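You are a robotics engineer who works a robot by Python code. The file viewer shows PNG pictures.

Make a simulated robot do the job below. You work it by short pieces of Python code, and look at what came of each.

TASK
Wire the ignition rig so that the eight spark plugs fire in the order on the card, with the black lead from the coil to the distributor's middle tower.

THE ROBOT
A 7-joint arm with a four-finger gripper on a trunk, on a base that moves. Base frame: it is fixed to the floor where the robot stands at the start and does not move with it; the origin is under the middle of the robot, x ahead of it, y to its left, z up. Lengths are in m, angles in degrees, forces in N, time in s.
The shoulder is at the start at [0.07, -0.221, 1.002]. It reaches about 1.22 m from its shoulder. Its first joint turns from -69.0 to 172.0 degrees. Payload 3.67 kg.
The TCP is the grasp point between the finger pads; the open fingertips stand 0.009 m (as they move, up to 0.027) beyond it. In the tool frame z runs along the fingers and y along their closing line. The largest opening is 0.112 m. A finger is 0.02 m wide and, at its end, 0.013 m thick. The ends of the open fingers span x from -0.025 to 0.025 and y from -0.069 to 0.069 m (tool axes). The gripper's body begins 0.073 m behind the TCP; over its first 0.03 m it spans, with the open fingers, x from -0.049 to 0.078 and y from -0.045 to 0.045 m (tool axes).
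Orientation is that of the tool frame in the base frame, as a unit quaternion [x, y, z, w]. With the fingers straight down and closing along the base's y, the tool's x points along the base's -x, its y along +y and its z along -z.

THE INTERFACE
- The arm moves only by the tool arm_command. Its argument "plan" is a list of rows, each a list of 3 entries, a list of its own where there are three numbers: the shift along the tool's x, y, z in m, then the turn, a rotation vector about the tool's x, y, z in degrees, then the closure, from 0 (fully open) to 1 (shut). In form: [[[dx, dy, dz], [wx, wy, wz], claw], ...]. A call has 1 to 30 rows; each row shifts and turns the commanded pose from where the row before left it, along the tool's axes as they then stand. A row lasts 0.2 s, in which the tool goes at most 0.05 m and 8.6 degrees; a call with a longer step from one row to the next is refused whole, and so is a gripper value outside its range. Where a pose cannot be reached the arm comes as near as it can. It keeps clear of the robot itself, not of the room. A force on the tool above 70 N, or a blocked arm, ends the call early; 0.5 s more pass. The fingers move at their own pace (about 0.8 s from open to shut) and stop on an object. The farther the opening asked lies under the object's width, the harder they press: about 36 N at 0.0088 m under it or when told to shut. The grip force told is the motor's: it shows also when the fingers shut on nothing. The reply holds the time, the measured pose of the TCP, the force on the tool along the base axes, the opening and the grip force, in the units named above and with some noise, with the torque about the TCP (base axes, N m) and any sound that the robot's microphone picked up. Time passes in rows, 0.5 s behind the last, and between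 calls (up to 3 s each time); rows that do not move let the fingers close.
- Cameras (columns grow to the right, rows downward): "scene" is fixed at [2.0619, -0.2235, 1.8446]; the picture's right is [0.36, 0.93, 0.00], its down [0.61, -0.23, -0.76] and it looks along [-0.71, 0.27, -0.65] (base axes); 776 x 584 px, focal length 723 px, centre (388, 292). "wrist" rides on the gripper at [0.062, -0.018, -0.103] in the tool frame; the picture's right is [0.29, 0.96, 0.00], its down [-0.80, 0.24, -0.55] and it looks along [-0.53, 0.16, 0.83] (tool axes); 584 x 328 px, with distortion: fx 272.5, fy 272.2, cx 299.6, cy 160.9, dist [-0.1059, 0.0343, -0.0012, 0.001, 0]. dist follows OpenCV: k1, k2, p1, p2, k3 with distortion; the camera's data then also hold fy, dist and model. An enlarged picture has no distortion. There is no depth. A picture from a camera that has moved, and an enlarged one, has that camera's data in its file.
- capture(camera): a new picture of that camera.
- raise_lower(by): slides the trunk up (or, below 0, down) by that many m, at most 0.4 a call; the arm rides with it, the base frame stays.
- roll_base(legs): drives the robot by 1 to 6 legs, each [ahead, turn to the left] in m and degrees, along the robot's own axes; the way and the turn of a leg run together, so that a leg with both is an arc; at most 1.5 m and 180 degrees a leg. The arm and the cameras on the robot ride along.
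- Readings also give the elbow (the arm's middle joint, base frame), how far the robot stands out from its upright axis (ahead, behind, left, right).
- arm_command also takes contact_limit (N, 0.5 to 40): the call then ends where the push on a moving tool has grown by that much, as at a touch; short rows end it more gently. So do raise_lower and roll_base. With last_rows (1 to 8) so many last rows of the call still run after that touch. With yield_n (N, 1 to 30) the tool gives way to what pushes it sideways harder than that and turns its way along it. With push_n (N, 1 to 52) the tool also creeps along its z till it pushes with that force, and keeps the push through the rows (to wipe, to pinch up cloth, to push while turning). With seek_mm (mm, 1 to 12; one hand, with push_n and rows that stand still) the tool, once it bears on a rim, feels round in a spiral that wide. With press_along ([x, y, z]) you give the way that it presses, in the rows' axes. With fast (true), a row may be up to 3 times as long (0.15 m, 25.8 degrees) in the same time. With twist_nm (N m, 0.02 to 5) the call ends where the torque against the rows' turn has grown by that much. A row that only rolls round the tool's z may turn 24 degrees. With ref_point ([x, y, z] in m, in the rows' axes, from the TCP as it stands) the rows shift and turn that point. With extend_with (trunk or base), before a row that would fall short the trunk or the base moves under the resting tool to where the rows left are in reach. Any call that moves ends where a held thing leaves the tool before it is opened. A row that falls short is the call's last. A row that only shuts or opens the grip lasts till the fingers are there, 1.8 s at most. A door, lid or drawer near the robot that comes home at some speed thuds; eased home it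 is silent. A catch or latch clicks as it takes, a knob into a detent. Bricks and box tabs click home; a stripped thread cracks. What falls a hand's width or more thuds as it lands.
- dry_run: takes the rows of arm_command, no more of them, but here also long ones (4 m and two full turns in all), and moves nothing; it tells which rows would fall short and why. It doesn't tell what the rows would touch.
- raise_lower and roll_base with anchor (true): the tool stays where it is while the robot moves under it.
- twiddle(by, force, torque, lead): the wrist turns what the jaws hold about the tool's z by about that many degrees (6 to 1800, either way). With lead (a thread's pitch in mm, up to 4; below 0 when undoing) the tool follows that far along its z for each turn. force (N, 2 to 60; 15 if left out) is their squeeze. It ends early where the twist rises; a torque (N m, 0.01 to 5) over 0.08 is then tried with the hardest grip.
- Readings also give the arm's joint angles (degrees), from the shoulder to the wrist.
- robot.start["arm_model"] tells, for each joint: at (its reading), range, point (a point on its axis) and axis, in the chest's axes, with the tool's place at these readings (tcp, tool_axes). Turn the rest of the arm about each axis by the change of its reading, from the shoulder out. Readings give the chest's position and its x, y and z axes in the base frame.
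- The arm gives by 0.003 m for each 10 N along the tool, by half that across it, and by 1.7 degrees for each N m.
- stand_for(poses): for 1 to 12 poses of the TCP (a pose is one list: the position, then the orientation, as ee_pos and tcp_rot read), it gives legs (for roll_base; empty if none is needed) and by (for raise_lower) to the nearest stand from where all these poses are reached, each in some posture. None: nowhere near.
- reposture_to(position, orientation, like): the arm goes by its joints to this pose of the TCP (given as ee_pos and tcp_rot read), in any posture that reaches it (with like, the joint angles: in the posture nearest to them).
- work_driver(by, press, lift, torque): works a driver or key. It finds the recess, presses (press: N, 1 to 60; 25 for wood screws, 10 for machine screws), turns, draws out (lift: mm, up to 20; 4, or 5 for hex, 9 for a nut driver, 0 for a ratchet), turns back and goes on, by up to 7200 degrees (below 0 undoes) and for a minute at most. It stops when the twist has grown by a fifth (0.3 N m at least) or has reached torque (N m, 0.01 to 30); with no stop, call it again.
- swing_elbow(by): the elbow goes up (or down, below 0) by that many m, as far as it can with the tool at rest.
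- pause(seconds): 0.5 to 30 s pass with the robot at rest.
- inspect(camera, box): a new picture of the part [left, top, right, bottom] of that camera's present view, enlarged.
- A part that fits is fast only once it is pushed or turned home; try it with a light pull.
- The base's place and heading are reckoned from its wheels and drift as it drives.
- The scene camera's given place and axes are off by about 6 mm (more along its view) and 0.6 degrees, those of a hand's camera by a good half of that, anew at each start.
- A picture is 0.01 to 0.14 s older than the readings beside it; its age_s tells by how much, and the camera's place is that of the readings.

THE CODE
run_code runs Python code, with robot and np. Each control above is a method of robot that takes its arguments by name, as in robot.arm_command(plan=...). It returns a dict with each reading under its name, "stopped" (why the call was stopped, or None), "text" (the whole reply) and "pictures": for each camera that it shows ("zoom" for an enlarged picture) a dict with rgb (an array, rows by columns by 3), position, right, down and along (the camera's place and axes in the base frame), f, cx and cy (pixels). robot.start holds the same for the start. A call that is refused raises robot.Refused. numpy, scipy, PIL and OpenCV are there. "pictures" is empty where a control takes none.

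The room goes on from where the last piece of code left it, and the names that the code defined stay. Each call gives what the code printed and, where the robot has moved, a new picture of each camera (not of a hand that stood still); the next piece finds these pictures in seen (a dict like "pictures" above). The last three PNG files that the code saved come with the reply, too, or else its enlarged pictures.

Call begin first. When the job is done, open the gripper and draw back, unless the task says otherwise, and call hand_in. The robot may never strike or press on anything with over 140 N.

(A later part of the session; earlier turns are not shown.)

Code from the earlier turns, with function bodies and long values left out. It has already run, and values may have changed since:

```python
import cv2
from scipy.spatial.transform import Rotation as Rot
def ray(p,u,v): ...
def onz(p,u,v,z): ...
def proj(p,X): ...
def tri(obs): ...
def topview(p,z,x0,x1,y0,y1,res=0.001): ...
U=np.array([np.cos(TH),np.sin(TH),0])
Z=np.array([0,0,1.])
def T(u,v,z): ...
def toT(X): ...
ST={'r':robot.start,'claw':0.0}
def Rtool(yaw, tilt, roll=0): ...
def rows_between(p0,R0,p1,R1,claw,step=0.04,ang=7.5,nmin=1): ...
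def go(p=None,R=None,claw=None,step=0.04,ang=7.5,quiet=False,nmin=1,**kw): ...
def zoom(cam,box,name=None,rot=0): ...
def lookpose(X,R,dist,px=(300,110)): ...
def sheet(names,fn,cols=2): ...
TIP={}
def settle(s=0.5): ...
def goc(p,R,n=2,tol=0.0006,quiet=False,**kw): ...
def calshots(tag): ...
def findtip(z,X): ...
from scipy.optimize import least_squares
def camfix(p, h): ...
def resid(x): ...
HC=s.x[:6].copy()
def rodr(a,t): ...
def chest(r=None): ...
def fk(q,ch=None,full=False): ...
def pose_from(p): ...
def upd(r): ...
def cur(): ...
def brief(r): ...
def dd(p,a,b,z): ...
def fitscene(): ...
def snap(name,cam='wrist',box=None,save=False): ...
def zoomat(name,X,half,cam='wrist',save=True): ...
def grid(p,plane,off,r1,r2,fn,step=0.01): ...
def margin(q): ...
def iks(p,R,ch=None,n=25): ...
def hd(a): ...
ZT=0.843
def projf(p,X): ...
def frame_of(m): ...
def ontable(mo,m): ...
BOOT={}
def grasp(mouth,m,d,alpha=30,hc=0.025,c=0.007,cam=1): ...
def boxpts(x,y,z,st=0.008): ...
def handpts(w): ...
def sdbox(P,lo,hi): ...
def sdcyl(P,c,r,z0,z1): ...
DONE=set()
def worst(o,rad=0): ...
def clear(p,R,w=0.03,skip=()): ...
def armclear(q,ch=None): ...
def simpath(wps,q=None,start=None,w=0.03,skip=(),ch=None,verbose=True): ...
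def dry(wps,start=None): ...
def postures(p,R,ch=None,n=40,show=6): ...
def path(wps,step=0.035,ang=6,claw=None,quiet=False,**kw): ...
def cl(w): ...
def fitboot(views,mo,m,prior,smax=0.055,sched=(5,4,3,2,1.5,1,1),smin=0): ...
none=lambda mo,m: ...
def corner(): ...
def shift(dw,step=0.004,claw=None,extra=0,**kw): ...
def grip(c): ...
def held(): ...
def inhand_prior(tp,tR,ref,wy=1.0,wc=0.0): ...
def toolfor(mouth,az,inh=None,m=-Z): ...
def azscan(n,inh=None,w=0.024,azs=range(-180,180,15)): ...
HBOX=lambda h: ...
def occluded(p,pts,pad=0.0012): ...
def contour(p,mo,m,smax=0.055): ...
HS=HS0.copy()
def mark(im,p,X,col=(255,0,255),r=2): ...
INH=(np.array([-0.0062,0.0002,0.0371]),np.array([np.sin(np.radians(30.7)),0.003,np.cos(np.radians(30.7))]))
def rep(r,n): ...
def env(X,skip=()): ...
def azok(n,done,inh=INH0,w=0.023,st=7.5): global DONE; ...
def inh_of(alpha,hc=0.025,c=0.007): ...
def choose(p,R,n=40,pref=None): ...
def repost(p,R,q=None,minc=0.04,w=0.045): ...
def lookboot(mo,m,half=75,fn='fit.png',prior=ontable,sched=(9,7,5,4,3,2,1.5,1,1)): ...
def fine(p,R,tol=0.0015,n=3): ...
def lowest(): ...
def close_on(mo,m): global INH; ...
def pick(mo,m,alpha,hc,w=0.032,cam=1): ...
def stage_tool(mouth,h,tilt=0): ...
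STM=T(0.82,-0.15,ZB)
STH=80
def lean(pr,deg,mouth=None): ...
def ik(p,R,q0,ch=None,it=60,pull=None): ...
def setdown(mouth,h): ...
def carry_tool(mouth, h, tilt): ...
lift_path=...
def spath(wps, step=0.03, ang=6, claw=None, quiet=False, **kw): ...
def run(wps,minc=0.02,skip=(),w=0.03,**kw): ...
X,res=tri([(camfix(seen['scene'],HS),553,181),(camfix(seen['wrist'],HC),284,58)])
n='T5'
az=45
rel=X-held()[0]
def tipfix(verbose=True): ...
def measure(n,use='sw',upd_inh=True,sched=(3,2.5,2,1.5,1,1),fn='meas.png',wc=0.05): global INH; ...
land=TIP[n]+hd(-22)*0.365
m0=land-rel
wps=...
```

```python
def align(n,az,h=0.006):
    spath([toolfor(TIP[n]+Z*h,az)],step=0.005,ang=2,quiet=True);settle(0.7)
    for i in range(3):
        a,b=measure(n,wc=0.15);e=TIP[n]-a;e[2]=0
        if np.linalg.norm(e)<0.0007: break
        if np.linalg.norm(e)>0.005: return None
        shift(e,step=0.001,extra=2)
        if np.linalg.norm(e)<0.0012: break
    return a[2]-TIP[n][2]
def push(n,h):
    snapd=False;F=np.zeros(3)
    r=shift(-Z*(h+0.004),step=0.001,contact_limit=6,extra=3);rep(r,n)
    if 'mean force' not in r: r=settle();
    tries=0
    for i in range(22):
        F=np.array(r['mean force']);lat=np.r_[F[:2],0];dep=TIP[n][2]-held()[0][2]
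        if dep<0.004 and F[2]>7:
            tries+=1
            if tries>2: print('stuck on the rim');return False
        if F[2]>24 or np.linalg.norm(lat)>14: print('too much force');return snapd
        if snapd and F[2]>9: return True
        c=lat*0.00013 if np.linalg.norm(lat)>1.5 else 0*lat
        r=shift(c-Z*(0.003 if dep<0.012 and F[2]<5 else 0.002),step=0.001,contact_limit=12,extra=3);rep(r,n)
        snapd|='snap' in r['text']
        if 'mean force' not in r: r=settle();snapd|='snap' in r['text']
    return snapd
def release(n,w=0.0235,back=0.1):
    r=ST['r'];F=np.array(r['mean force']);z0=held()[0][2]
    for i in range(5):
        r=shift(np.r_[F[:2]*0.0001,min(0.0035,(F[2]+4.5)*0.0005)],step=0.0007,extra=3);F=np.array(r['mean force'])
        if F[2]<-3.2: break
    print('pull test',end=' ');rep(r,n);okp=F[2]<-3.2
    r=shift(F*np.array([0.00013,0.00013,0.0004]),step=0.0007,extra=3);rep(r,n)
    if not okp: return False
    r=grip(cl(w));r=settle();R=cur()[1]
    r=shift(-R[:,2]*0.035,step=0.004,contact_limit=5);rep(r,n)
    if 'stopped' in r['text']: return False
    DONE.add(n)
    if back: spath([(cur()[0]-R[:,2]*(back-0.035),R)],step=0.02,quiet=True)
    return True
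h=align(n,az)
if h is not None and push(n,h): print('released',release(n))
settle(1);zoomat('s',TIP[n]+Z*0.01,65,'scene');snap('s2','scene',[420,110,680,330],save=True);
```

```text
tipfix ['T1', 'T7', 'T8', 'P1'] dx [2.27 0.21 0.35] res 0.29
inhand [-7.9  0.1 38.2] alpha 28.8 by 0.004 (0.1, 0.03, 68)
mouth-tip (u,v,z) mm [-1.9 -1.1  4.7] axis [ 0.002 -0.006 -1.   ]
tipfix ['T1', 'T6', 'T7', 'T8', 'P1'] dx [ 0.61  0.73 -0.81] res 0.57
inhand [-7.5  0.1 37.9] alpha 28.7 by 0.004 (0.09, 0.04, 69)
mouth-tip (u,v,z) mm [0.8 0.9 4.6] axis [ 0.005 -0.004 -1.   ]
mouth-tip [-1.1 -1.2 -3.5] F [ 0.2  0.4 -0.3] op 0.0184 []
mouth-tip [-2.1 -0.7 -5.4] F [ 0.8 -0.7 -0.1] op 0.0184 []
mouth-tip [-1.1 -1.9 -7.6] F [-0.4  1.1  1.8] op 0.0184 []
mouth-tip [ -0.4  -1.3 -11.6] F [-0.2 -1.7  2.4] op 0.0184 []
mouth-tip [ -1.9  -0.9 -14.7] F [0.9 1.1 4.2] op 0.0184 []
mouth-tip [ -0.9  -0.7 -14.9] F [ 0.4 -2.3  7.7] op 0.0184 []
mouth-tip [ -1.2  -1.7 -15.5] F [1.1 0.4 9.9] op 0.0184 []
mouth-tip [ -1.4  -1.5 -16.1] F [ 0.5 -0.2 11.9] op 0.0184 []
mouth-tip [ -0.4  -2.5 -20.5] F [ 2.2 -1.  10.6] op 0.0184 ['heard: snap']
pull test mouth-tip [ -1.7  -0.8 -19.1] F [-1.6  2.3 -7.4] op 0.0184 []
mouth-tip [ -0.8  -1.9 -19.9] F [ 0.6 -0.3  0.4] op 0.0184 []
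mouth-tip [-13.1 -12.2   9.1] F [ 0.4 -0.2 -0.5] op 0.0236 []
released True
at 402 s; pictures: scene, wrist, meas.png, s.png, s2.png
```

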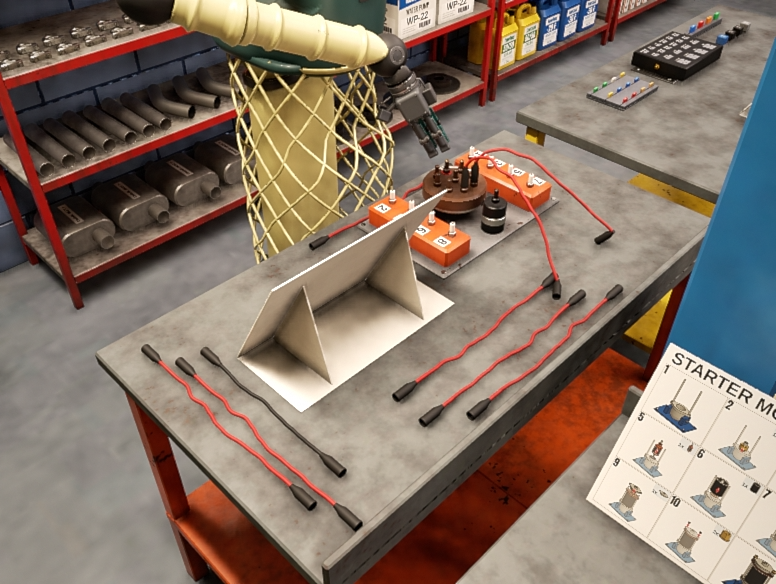

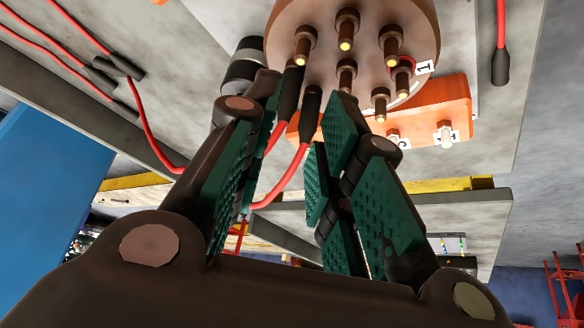

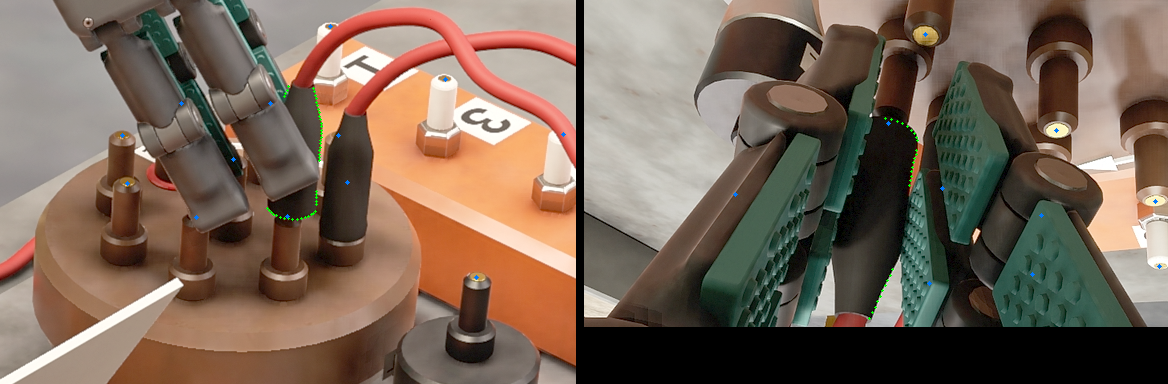

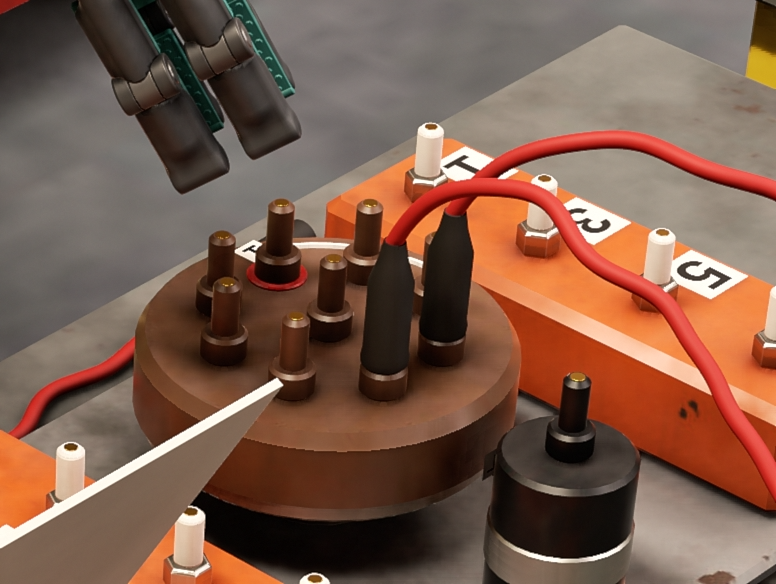

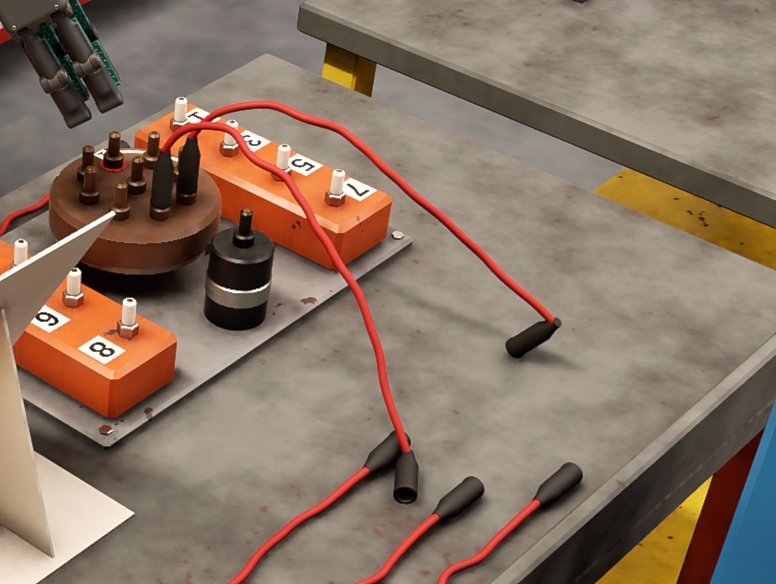

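```python
def topgrasp(mo,m,ln=0,hc=0.043,cam=1):
    d=-Z*np.cos(np.radians(ln))+U*np.sin(np.radians(ln));d=d-m*(m@d);d/=np.linalg.norm(d)
    return grasp(mo,m,d,90,hc,c=0.005,cam=cam)
spath([(T(0.85,0.05,1.30),Rtool(10,15))],claw=cl(0.04))
r=upd(robot.raise_lower(by=-0.11));brief(r)
r=upd(robot.swing_elbow(by=0.25));brief(r);print(toT(r['elbow']),r['chest position'])
mo,m=BOOT['H2'];pg,Rg=topgrasp(mo,m,6)
wps=[(T(1.1,0.1,1.2),Rtool(-50,10)),(pg+Z*0.2-U*0.02,Rg),(pg+Z*0.07+m*0.01,Rg)]
simpath(wps+[(pg,Rg)]);dry(wps+[(pg,Rg)])
```

```text
t 405.6 T [0.8504 0.0486 1.3014] F [-0.3, -0.1, 0.5] op 0.0394 gf 0.0 q [133.3, 53.5, 60.7, 128.3, -79.5, -74.0, 61.2] stop None []
   err mm [ 0.9 -1.1  1.4] elbow [ 0.59 -0.39  1.58] lean [0.0004, -0.0002]
t 407.4 T [0.8494 0.0504 1.1921] F [1.0, -0.7, -1.0] op 0.0394 gf 0.0 q [133.0, 53.6, 61.1, 128.4, -79.6, -74.2, 61.2] stop None []
t 410.1 T [0.8504 0.0484 1.1906] F [1.2, -0.3, 0.3] op 0.0394 gf 0.1 q [164.3, 22.0, 16.9, 128.4, -47.7, -35.4, 38.4] stop None []
[ 0.4865 -0.1771  1.7023] [0.1296, 0.2986, 1.2463]
 -> [1.1 0.1 1.2] ok [142.   2.  14.  85. -22. -56.  74.] [(0.1637, 'T5'), (0.2154, 'card'), (0.3075, 'card')]
 -> [1.2833 0.1171 1.0679] ok [114.  -2.   9.  46.  -9. -63. 100.] [(0.162, 'rim'), (0.242, 'card'), (0.2659, 'card')]
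 -> [1.3033 0.1271 0.9379] ok [102.  -3.   8.  36.  -9. -60. 100.] [(0.0306, 'rim'), (0.1266, 'rim'), (0.2013, 'card')]
 -> [1.3033 0.1171 0.8679] ok [ 96.  -3.   8.  32. -10. -58. 100.] [(-0.0122, 'rim'), (0.0574, 'rim'), (0.1589, 'T5')]
every row is in reach
at 410 s; pictures: scene, wrist
```

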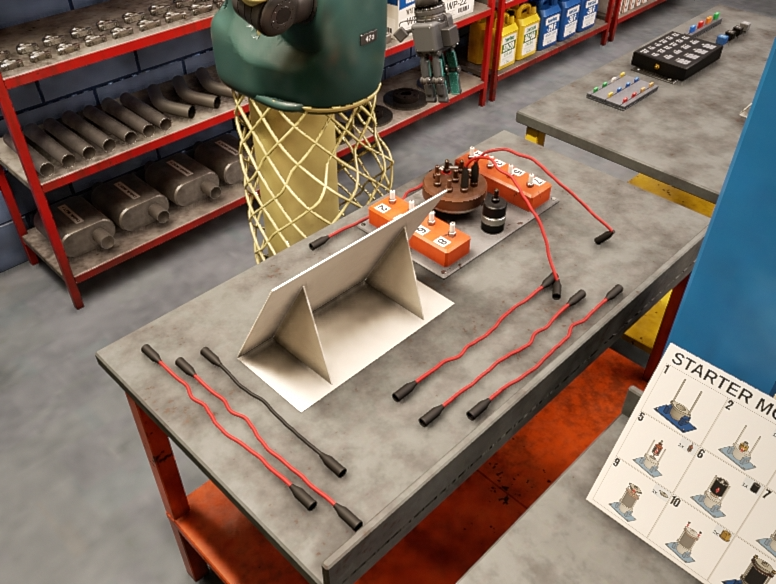

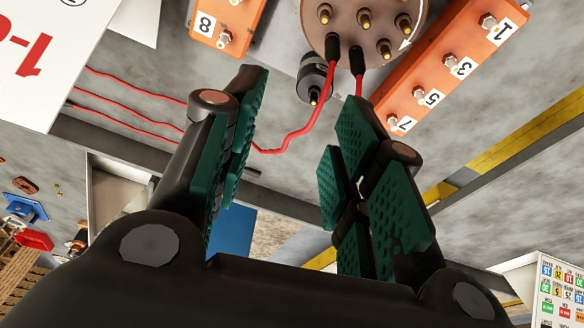

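```python
wps=[(T(1.1,0.1,1.2),Rtool(-50,10)),(pg+Z*0.2-U*0.04,Rg),(pg+Z*0.10+m*0.03-U*0.02,Rg)]
spath(wps);mo,m=lookboot(mo,m,half=130)
w=snap('rimw',save=False);s=zoomat('rims',mo,65,'scene')
```

```text
t 415.9 T [1.2837 0.1508 0.9698] F [0.2, 0.3, 0.1] op 0.0394 gf 0.3 q [107.5, -4.8, 7.1, 43.9, -7.3, -57.5, 101.6] stop None []
   err mm [-1.1  3.6  1.9] elbow [0.82 0.07 1.37] lean [0.0003, -0.0002]
boot [1.3043 0.1363 0.8521] heading 89.9 mz -0.00 (0.14, -0.06, 86) moved mm [-0.6436  1.1914  0.0466]
at 417 s; pictures: scene, wrist, fit.png, rims.png
```

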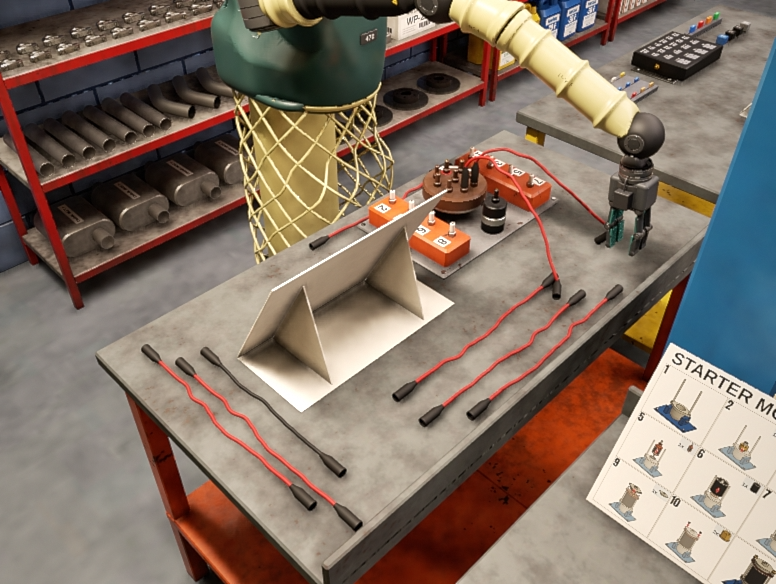

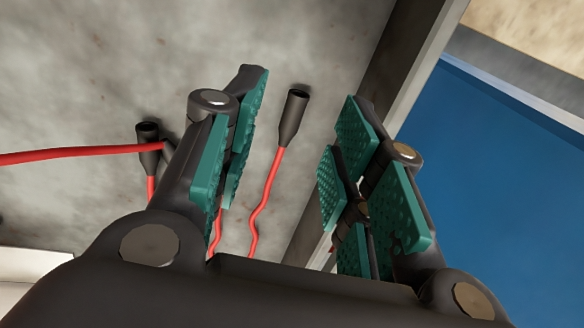

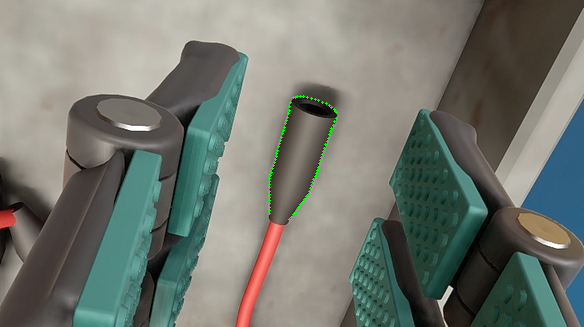

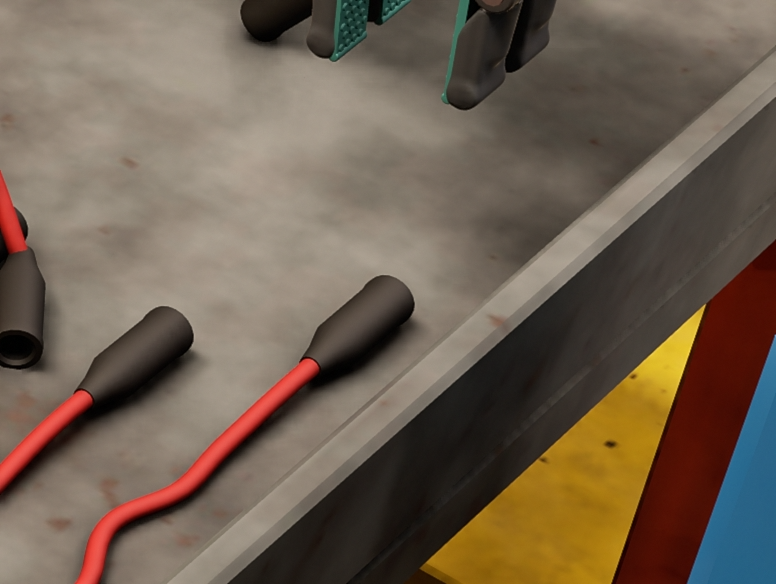

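```python
f1=toT(onz(w,397,0,ZT));f2=toT(onz(w,282,262,ZT));print(f1,f2)
o,d=ray(w,446,0);t=(f1[0]-o@U)/(d@U);print('rim top',toT(o+d*t))
import inspect as _i
RIMU=min(f1[0],f2[0]);RIMZ=(o+d*t)[2]+0.005
_env=env
def env(X,skip=()):
    o=_env(X,skip);o['rim']=sdbox(toT(X),(RIMU,-0.755,0.3),(RIMU+0.03,0.54,RIMZ));return o
pg,Rg=topgrasp(mo,m,6);print(clear(pg,Rg,0.03))
def picktop(mo,m,ln=0,w=0.03,cam=1,hc=0.043):
    pg,Rg=topgrasp(mo,m,ln,hc,cam)
    go(pg+Z*0.025,Rg,claw=cl(w),step=0.012,quiet=True);settle(0.8);print('pre err',fine(pg+Z*0.025,Rg,0.002))
    r=shift(-Z*0.016,step=0.003,contact_limit=3)
    if 'stopped' not in r['text']: r=shift(-Z*0.016,step=0.001,contact_limit=3)
    r=settle(0.5);print('touch z %.4f'%lowest(),r['mean force'],'off',toT(cur()[0]-pg)*1000)
    if lowest()>ZT+0.0085: print('TOO HIGH, not gripping');return False
    return close_on(mo,m)
if RIMU>1.342: print(picktop(mo,m,4))
```

```text
[1.3576 0.2285 0.843 ] [ 1.3575 -0.1141  0.843 ]
rim top [1.3576 0.2337 0.9084]
((0.0011, 'table'), (0.0396, 'rim'))
pre err [ 1.5265 -0.7832 -0.178 ]
touch z 0.8482 [0.35, -0.32, 1.19] off [ 0.1021 -2.57    1.1373]
grip 0.0182 35.8 [-0.2, -0.19, 0.08]
INH (array([0.0204, 0.    , 0.0176]), array([ 1.    ,  0.    , -0.0035]))
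True
at 426 s; pictures: scene, wrist
```

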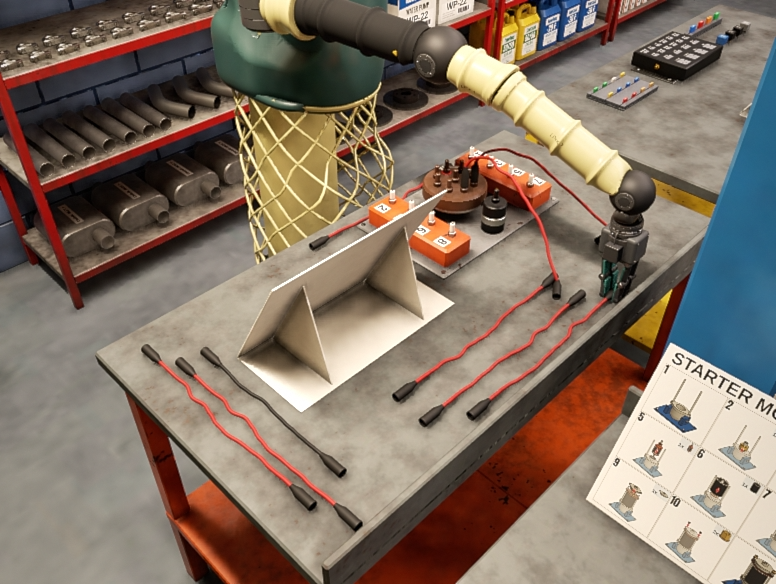

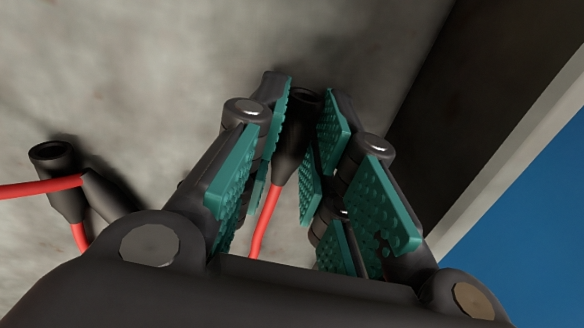

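```python
p,R=cur()
wps=[(p+Z*0.08,R),lean(stage_tool(T(1.29,0.09,1.1),90),12),lean(stage_tool(T(1.28,0.05,1.31),90),20)]
r=run(wps,minc=0.0,step=0.025)
r=upd(robot.raise_lower(by=0.11));brief(r);settle(2)
wps1=[lean(stage_tool(T(1.10,0.06,1.43),90),20),lean(stage_tool(T(0.86,0.05,1.42),85),15),lean(stage_tool(T(0.80,-0.05,1.40),85,10),15),lean(stage_tool(T(0.79,-0.25,1.32),80,20),15),lean(stage_tool(T(0.78,-0.43,1.24),80,20),10)]
wps2=[lean(stage_tool(T(0.78,-0.43,1.18),80,20),5),stage_tool(T(0.79,-0.34,1.08),80,5),stage_tool(T(0.805,-0.24,0.98),80,-10),stage_tool(STM+Z*0.04,80,-10)]
simpath(wps1+wps2);dry(wps1+wps2)
```

```text
sim True [133.   3.   5.  54.  -8. -60.  96.] (0.0241, 'rim')
every row is in reach
t 431.6 T [1.2734 0.0284 1.3257] F [0.6, -0.2, 0.1] op 0.0182 gf 35.8 q [133.5, 2.5, 4.9, 53.4, -7.3, -60.7, 95.0] stop None []
   err mm [ 0.1 -1.4 -0.9] elbow [ 0.72 -0.01  1.58] lean [0.0005, -0.0002]
t 433.9 T [1.274  0.0282 1.4363] F [0.0, 0.9, -0.3] op 0.0182 gf 35.2 q [133.5, 2.7, 5.4, 53.2, -7.9, -60.9, 95.3] stop None []
 -> [1.094  0.0396 1.4466] ok [155.   3.   5.  89.  -8. -46.  99.] [(0.3375, 'card'), (0.4111, 'card'), (0.5175, 'card')]
 -> [0.8537 0.0297 1.4366] ok [170.  32.  26. 120. -47. -58. 142.] [(0.3298, 'card'), (0.4118, 'card'), (0.5193, 'card')]
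 -> [ 0.7931 -0.0669  1.4199] ok [170.  51.  33. 128. -66. -80. 151.] [(0.3164, 'card'), (0.3998, 'card'), (0.5009, 'card')]
 -> [ 0.7817 -0.2629  1.3422] ok [ 170.   79.   30.  129.  -92. -104.  144.] [(0.2946, 'card'), (0.344, 'card'), (0.4299, 'card')]
 -> [ 0.7737 -0.4429  1.2628] ok [ 161.  101.   41.  118. -112. -115.  116.] [(0.2613, 'card'), (0.3038, 'card'), (0.3826, 'card')]
 -> [ 0.7757 -0.4429  1.2033] ok [ 158.  101.   36.  117. -113. -112.  117.] [(0.2297, 'card'), (0.265, 'card'), (0.3357, 'card')]
 -> [ 0.7867 -0.3584  1.0994] ok [ 158.   98.   23.  117. -101.  -97.  125.] [(0.1697, 'card'), (0.2044, 'card'), (0.2724, 'card')]
 -> [ 0.801  -0.2628  0.9939] ok [150.  80.   6. 117. -85. -58. 129.] [(0.1066, 'card'), (0.1449, 'card'), (0.2141, 'card')]
 -> [ 0.816  -0.1728  0.9059] ok [122.  63.  18. 117. -89. -38. 144.] [(0.0379, 'table'), (0.0874, 'card'), (0.1566, 'card')]
every row is in reach
at 438 s; pictures: scene, wrist
```

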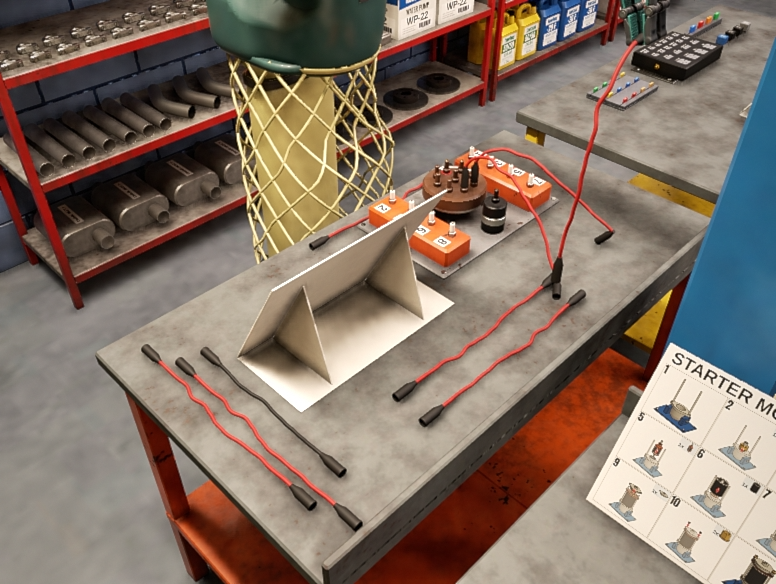

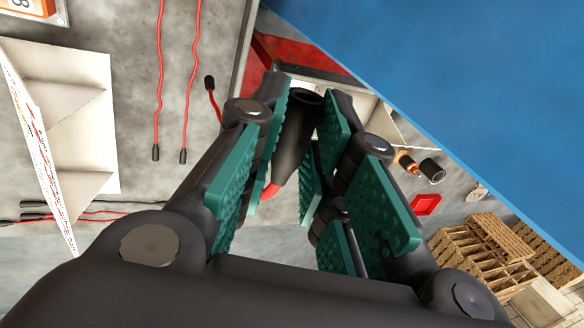

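```python
X,res=tri([(camfix(seen['scene'],HS),556,287),(camfix(seen['wrist'],HC),210,80)]);print('tail bottom',toT(X),res,'rel',toT(X-held()[0]))
off=toT(X-held()[0])[1];vv=-0.06-off;print(vv)
wps1=[lean(stage_tool(T(1.25,vv,1.44),90),20),lean(stage_tool(T(1.10,vv,1.45),90),20),lean(stage_tool(T(0.84,vv,1.43),85),15),lean(stage_tool(T(0.79,-0.02,1.40),85,10),15),lean(stage_tool(T(0.79,-0.25,1.32),80,20),15),lean(stage_tool(T(0.78,-0.42,1.25),80,20),10)]
r=run(wps1,step=0.025,ang=4);settle(2)
```

```text
tail bottom [ 1.2866 -0.1139  0.9938] [0.0014, 0.0014] rel [ 0.0063 -0.1624 -0.4257]
0.10239519981483294
sim False [ 160.  100.   42.  118. -111. -115.  118.] (0.2663, 'card')
every row is in reach
t 451.2 T [ 0.7708 -0.4292  1.2705] F [0.2, 0.0, -1.6] op 0.0182 gf 35.9 q [147.9, 98.8, 52.0, 119.4, -109.3, -112.2, 119.6] stop None []
   err mm [-4.1  2.1 -2.3] elbow [ 0.33 -0.52  1.31] lean [0.0006, -0.0009]
at 454 s; pictures: scene, wrist
```

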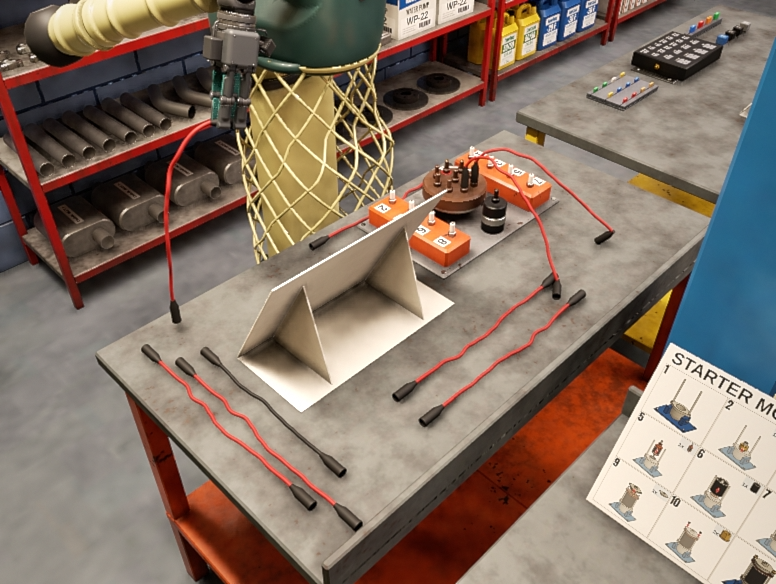

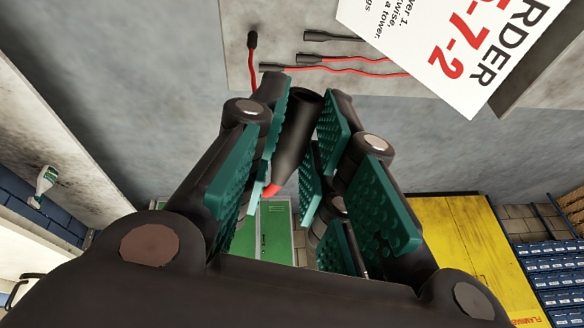

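```python
def laydown():
    wps2=[lean(stage_tool(T(0.785,-0.42,1.19),80,20),5),stage_tool(T(0.795,-0.34,1.08),80,5),stage_tool(T(0.805,-0.24,0.98),80,-10),stage_tool(STM+Z*0.04,80,-10)]
    return run(wps2,step=0.02,ang=4)
def relook(al=28,hc=0.026):
    mo,m=setdown(STM,STH);shift(Z*0.03,step=0.015)
    pg,Rg=grasp(mo,m,-Z,al,hc)
    if run([(pg+Z*0.045-m*0.025,Rg)],step=0.02,ang=4,claw=cl(0.045)): return lookboot(mo,m)
if laydown(): mo,m=relook()
```

```text
sim True [117.  68.  27. 117. -92. -44. 144.] (0.0379, 'table')
every row is in reach
t 460.0 T [ 0.8176 -0.1712  0.9053] F [-0.3, -0.1, -0.6] op 0.0182 gf 35.7 q [115.7, 68.4, 28.3, 117.2, -92.7, -44.2, 144.6] stop None []
   err mm [ 0.8  2.1 -0.5] elbow [ 0.53 -0.47  1.42] lean [0.0006, -0.0005]
down at [ 0.8191 -0.1504  0.8517]
sim True [ 98.  83.  41. 101. -12. -48.  59.] (0.047, 'table')
every row is in reach
t 473.2 T [ 0.8082 -0.2087  0.9239] F [0.3, -0.4, -0.4] op 0.0457 gf 0.1 q [99.7, 82.7, 39.2, 101.2, -11.8, -48.1, 59.1] stop None []
   err mm [-0.5 -1.6  2. ] elbow [ 0.43 -0.51  1.34] lean [0.0004, -0.0008]
boot [ 0.8183 -0.1549  0.852 ] heading 80.2 mz 0.00 (0.03, 0.02, 86) moved mm [-0.7399 -4.476  -0.0456]
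at 474 s; pictures: scene, wrist, fit.png
```

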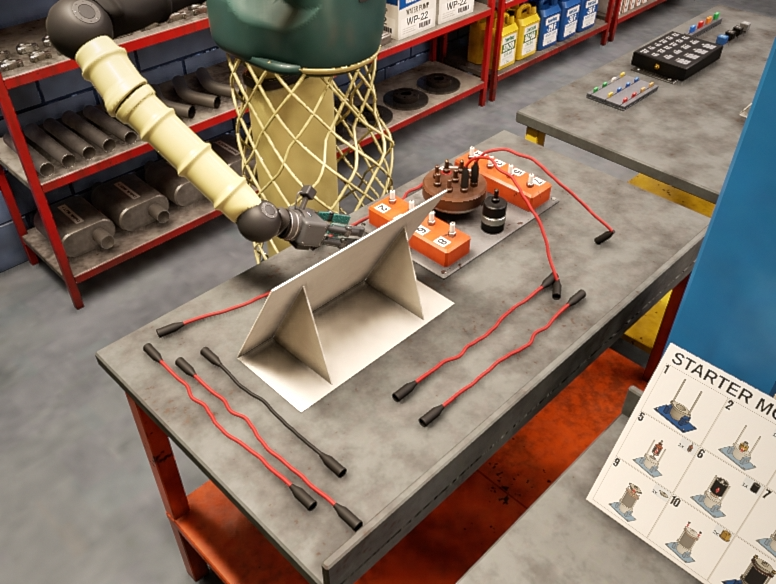

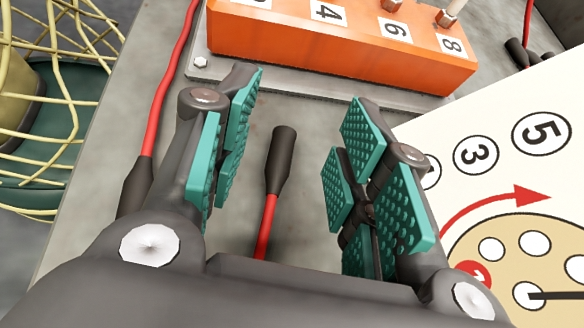

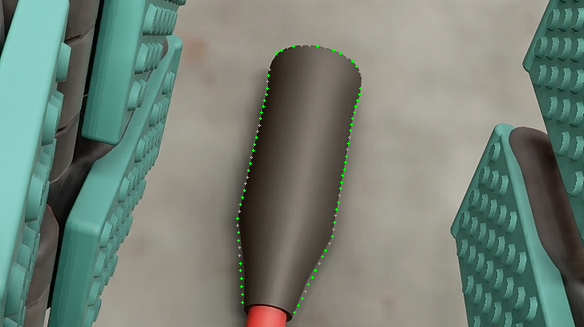

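```python
def tailbottom(guess):
    # find the hanging boot near a guessed place, from both cameras
    m=-Z;s=zoomat('ts',guess+Z*0.027,65,'scene',save=False);return s
if pick(mo,m,28,0.026,0.034):
    wps=lift_path()[:-1]+[toolfor(T(0.93,0.16,1.36),0),toolfor(T(0.98,0.27,1.34),35)]
    r=run(wps);settle(3);azok('T3',DONE,INH,st=3.75)
```

```text
pre err [-0.3051  0.8534  0.223 ]
touch z 0.8434 [-0.17, 0.03, 0.05] off [ 0.1367  2.1853 -1.4826]
grip 0.018 36.1 [-0.13, 0.25, 0.77]
INH (array([-0.0066,  0.    ,  0.039 ]), array([0.4733, 0.    , 0.8809]))
sim True [119.  36.  80. 111. -85. -67.  44.] (0.0402, 'table')
every row is in reach
t 499.2 T [0.957  0.2541 1.3728] F [-0.1, 0.3, -0.7] op 0.0184 gf 36.4 q [117.9, 36.2, 81.2, 111.8, -85.7, -68.2, 44.3] stop None []
   err mm [-2.1 -3.1  1.5] elbow [ 0.72 -0.26  1.56] lean [0.0004, -0.0001]
T3  -138.75:1 -135:1 -131.25:1 -127.5:2 -123.75:2 -120:1 -116.25:1 -112.5:1 -108.75:2 -105:3 -101.25:4 -97.5:5 -93.75:6 -90:6 -86.25:6 -82.5:6 -78.75:5 -75:5 -71.25:4 -67.5:3 -63.75:3 -60:1 -7.5:1 -3.75:1 0:2 3.75:1 7.5:1
at 503 s; pictures: scene, wrist
```

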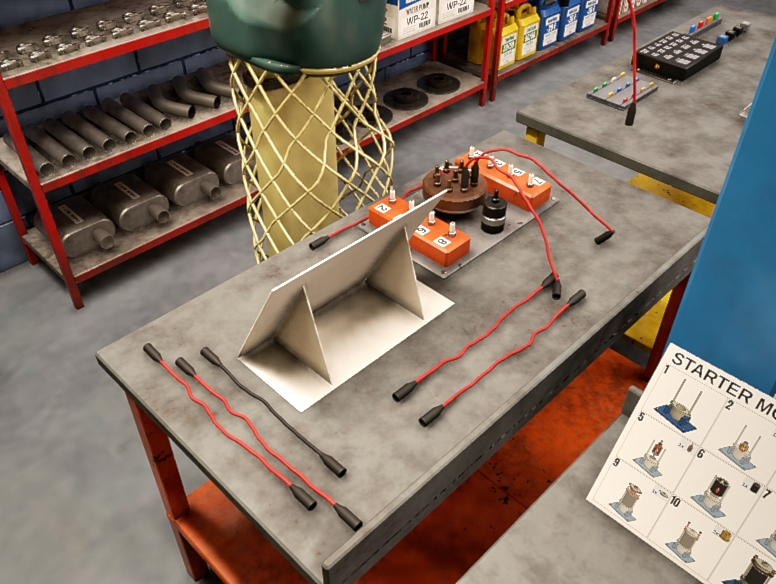

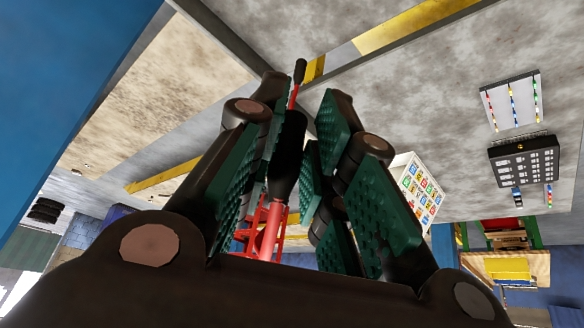

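```python
def tailrel(suv,wuv):
    X,res=tri([(camfix(seen['scene'],HS),*suv),(camfix(seen['wrist'],HC),*wuv)]);print('tail bottom',toT(X),res,'rel',toT(X-held()[0]));return X-held()[0]
def land_and_hover(n,az,az0,rel,heading,dist,mid=None):
    land=TIP[n]+hd(heading)*dist;land[2]=ZT;m0=land-rel;print('land',toT(land),'m0',toT(m0))
    a1=az0+(az-az0)*0.4;a2=az0+(az-az0)*0.9
    if not run([toolfor(m0+Z*0.08,az0)],step=0.02): return None
    settle(2)
    wps=[toolfor(m0-Z*0.005,az0),toolfor((m0+TIP[n])/2+Z*0.03 if mid is None else mid,a1),toolfor(TIP[n]+Z*0.06,a2),toolfor(TIP[n]+Z*0.02,az)]
    if not run(wps,minc=0.005,step=0.015,ang=4): return None
    settle(1);return measure(n)
rel=tailrel((629,125),(302,59));n='T3';az=0
land_and_hover(n,az,35,rel,45,0.37);
```

```text
tail bottom [1.1192 0.3929 1.0711] [0.0041, 0.0041] rel [ 0.1423  0.1247 -0.2704]
land [1.1305 0.4195 0.843 ] m0 [0.9882 0.2947 1.1134]
sim True [109.  33.  75. 114. -99. -60.  52.] (0.2364, 'T4')
every row is in reach
t 505.8 T [0.9701 0.2803 1.2239] F [-1.1, 0.1, -0.6] op 0.0184 gf 36.0 q [109.6, 33.1, 74.3, 113.7, -99.2, -60.1, 51.8] stop None []
   err mm [ 1.9  0.2 -0.8] elbow [ 0.76 -0.24  1.5 ] lean [0.0003, -0.0002]
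sim True [  96.   40.   63.  132. -132.  -75.  105.] (0.0142, 'T4')
every row is in reach
t 514.1 T [0.843  0.159  1.0138] F [0.3, 0.5, -0.1] op 0.0184 gf 36.0 q [94.4, 39.9, 64.0, 132.4, -132.6, -75.7, 104.8] stop None []
   err mm [-1.9  0.4 -0.7] elbow [ 0.75 -0.29  1.38] lean [0.0004, -0.0003]
tipfix ['C', 'P3'] dx [1.2  0.09 1.05] res 0.16
inhand [-5.4  0.1 41.7] alpha 29.8 by -0.002 (0.1, 0.02, 71)
mouth-tip (u,v,z) mm [-0.1  1.6 17.6] axis [-0.027  0.003 -1.   ]
at 516 s; pictures: scene, wrist, meas.png
```

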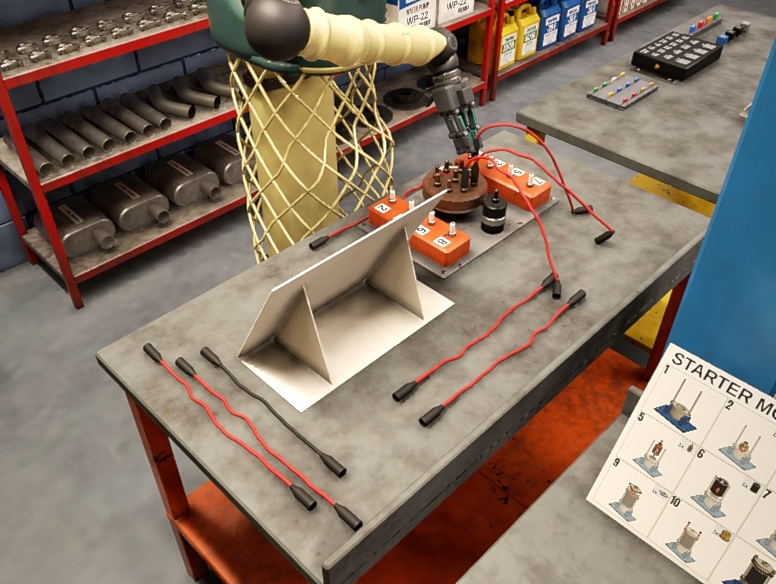

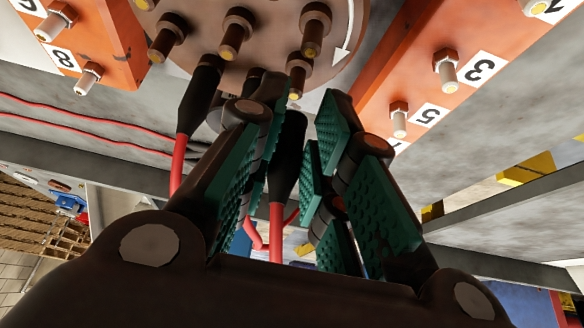

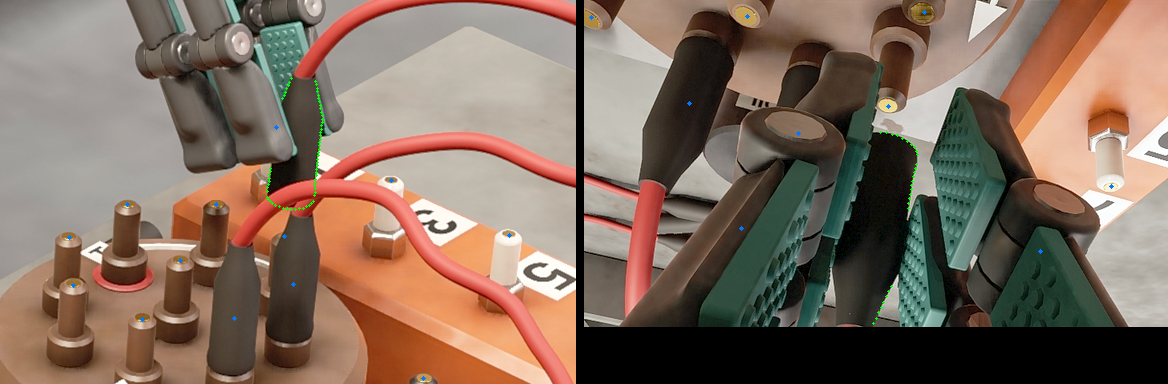

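```python
_occ0=occluded
def occluded(p,pts,pad=0.0012):
    occ=_occ0(p,pts,pad)
    if not p.get('mask',False): return occ
    o=p['position'];dv=pts-o
    for k in DONE:
        c=TIP[k];t=((c[:2]-o[:2])@dv[:,:2].T)/(dv[:,:2]**2).sum(1);Q=o+dv*t[:,None]
        occ|=(t<1)&(t>0)&(np.linalg.norm(Q[:,:2]-c[:2],axis=1)<0.0105)&(Q[:,2]<c[2]+0.036)&(Q[:,2]>c[2]-0.03)
    return occ
def findtip(z,X):
    rgb=z['rgb'];lab=cv2.cvtColor(cv2.GaussianBlur(rgb,(0,0),1.2),cv2.COLOR_RGB2LAB).astype(float)
    u,v=projf(z,X)[0];rexp=z['f']*0.0029/((X-z['position'])@z['along']);yel=lab[...,2]-lab[...,1]
    vd=X-z['position'];ca=abs(vd[2])/np.linalg.norm(vd);best=None
    for m in [yel>t for t in (22,30,38,46)]+[lab[...,0]>t for t in (150,190,225)]:
        m=cv2.morphologyEx(m.astype(np.uint8),cv2.MORPH_OPEN,np.ones((5,5),np.uint8))
        cs,_=cv2.findContours(m,cv2.RETR_EXTERNAL,cv2.CHAIN_APPROX_NONE)
        for c in cs:
            if len(c)<20: continue
            (x,y),(a,b),an=cv2.fitEllipse(c);A=cv2.contourArea(c);a,b=max(a,b)/2,min(a,b)/2
            fill=A/(np.pi*a*b)
            if fill<0.92 or not(0.75*rexp<a<1.3*rexp) or not(0.7*ca<b/rexp<1.35*ca): continue
            d=np.hypot(x-u,y-v);sc=abs(a/rexp-1)+abs(b/rexp/ca-1)+3*(1-fill)
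            if d<1.6*rexp and(best is None or sc<best[2]): best=(x,y,sc,a/rexp*0.0029)
    return best
def insert(n,az,**kw):
    h=align(n,az)
    ok=h is not None and push(n,h) and release(n,**kw)
    print('INSERTED' if ok else 'NOT DONE',n)
    settle(1);zoomat('s',TIP[n]+Z*0.01,65,'scene');snap('s2','scene',[360,80,700,335],save=True);return ok
insert(n,az)
```

```text
tipfix ['C', 'T1', 'T6', 'T7', 'P3'] dx [ 2.48  0.37 -0.28] res 0.30
inhand [-5.7  0.2 42.1] alpha 28.3 by -0.000 (0.09, 0.03, 53)
mouth-tip (u,v,z) mm [ 1.1 -0.1  3.2] axis [ 0.018  0.005 -1.   ]
mouth-tip [-1.4 -1.3 -1.1] F [-0.  -0.1 -0.2] op 0.0184 []
mouth-tip [-0.4  1.  -5.3] F [ 1.  -0.2  2. ] op 0.0184 []
mouth-tip [-0.7  0.7 -7.6] F [ 3.1 -2.1  2. ] op 0.0184 []
mouth-tip [ -1.6   0.1 -11.7] F [ 3.8 -2.9  3.2] op 0.0179 []
mouth-tip [ -0.4   0.7 -15.2] F [-1.4 -2.   2.8] op 0.0179 []
mouth-tip [ -1.    0.3 -15.7] F [0.6 0.2 5.2] op 0.0179 []
mouth-tip [ -0.6   0.5 -16.6] F [1.  0.2 7.7] op 0.0179 []
mouth-tip [ -1.9   1.  -17. ] F [ 0.5 -0.5  9.7] op 0.0179 []
mouth-tip [ -0.8   1.6 -18. ] F [ 0.7  2.2 11.2] op 0.0179 []
mouth-tip [ -1.7  -0.7 -21.1] F [-0.8 -1.9  9.8] op 0.0179 []
mouth-tip [ -2.    0.1 -22.3] F [ 0.7 -1.5 12.9] op 0.0179 ['heard: snap']
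pull test mouth-tip [ -1.4   0.5 -24.2] F [-0.8  1.9 -5.4] op 0.0179 []
mouth-tip [ -1.5   0.8 -22.7] F [-2.   1.5 -0.8] op 0.0179 []
mouth-tip [-18.6   1.    7.7] F [-0.2 -0.4  0.1] op 0.023 []
INSERTED T3
at 548 s; pictures: scene, wrist, meas.png, s.png, s2.png
```

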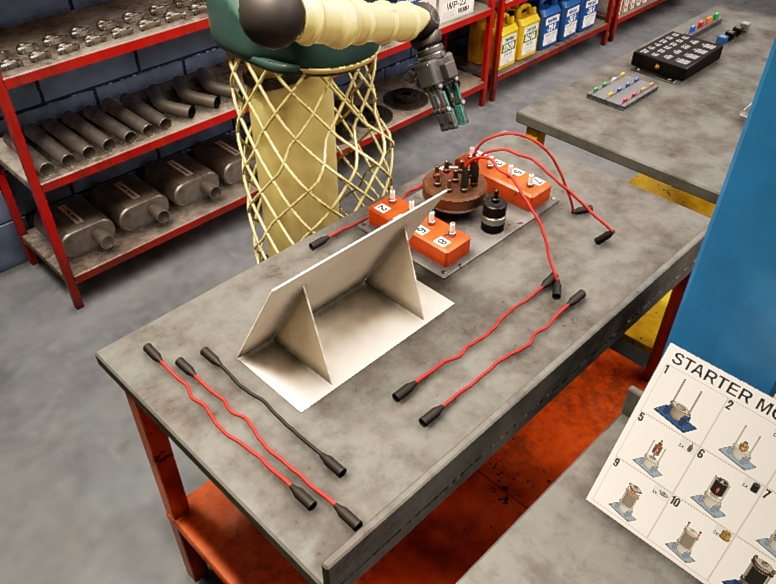

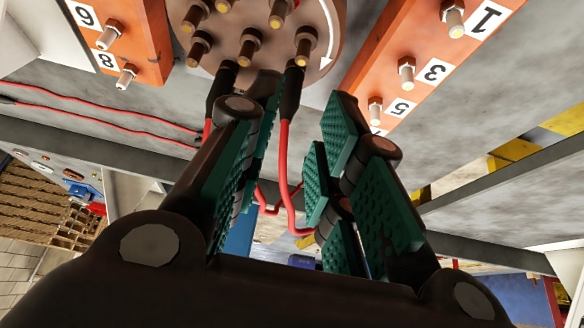

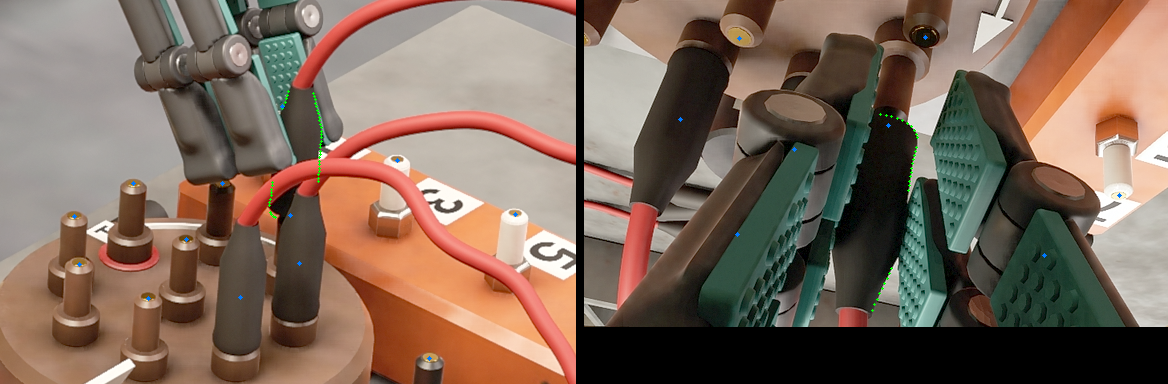

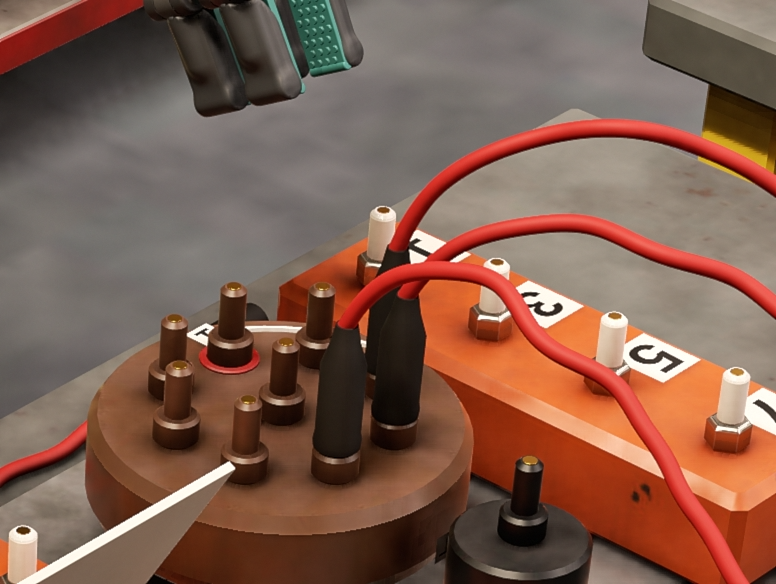

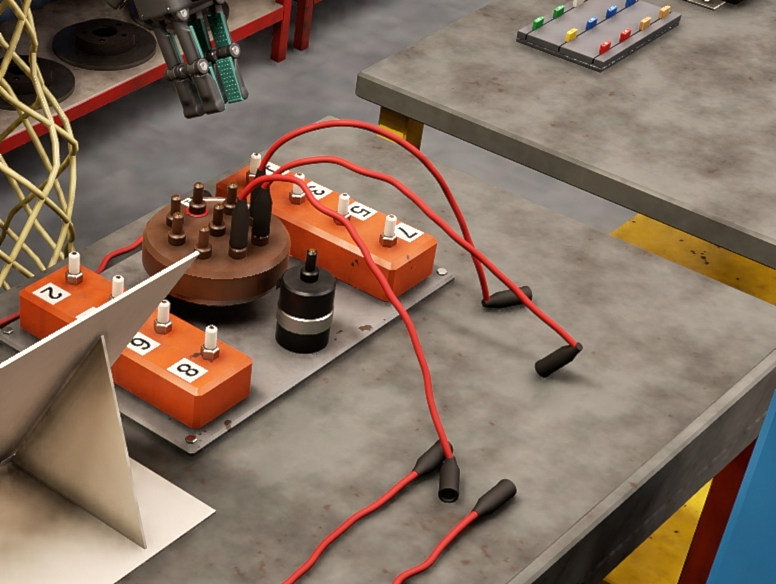

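```python
def to_rear(mo,m,ln=4,hc=0.043):
    run([(T(0.85,0.07,1.30),Rtool(0,15))],claw=cl(0.04))
    r=upd(robot.raise_lower(by=1.25-chest()[0][2]));r=upd(robot.swing_elbow(by=0.25));print(toT(r['elbow']),r['chest position'])
    pg,Rg=topgrasp(mo,m,ln,hc)
    return run([(T(1.1,0.08,1.22),Rtool(-50,10)),(pg+Z*0.22,Rg),(pg+Z*0.12+m*0.02,Rg)])
mo,m=BOOT['G2']
if to_rear(mo,m):
    mo,m=lookboot(mo,m,half=100)
    s=zoomat('s',mo-m*0.03-U*0.03,65,'scene')
```

```text
sim True [118.  53.  78. 128. -84. -85.  76.] (0.0857, 'T3')
every row is in reach
t 551.3 T [0.8483 0.0702 1.3016] F [0.3, -0.3, 0.2] op 0.0404 gf 0.1 q [118.2, 53.5, 78.7, 128.6, -84.6, -85.1, 75.8] stop None []
   err mm [-1.6 -0.5  1.6] elbow [ 0.63 -0.38  1.51] lean [0.0006, -0.0004]
[ 0.5345 -0.2652  1.643 ] [0.1291, 0.2984, 1.249]
sim True [110.  10.  27.  53. -34. -60. 110.] (0.0903, 'rim')
every row is in reach
t 561.4 T [1.2582 0.0671 0.9843] F [0.6, 0.4, 0.0] op 0.0404 gf 0.0 q [109.6, 9.8, 27.4, 52.9, -34.6, -59.9, 109.9] stop None []
   err mm [ 0.9  1.2 -3.7] elbow [ 0.81 -0.05  1.39] lean [0.0004, 0.0]
boot [1.2585 0.0646 0.852 ] heading 89.5 mz 0.00 (0.05, -0.0, 86) moved mm [ 0.5257  0.2111 -0.0077]
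at 562 s; pictures: scene, wrist, fit.png, s.png
```

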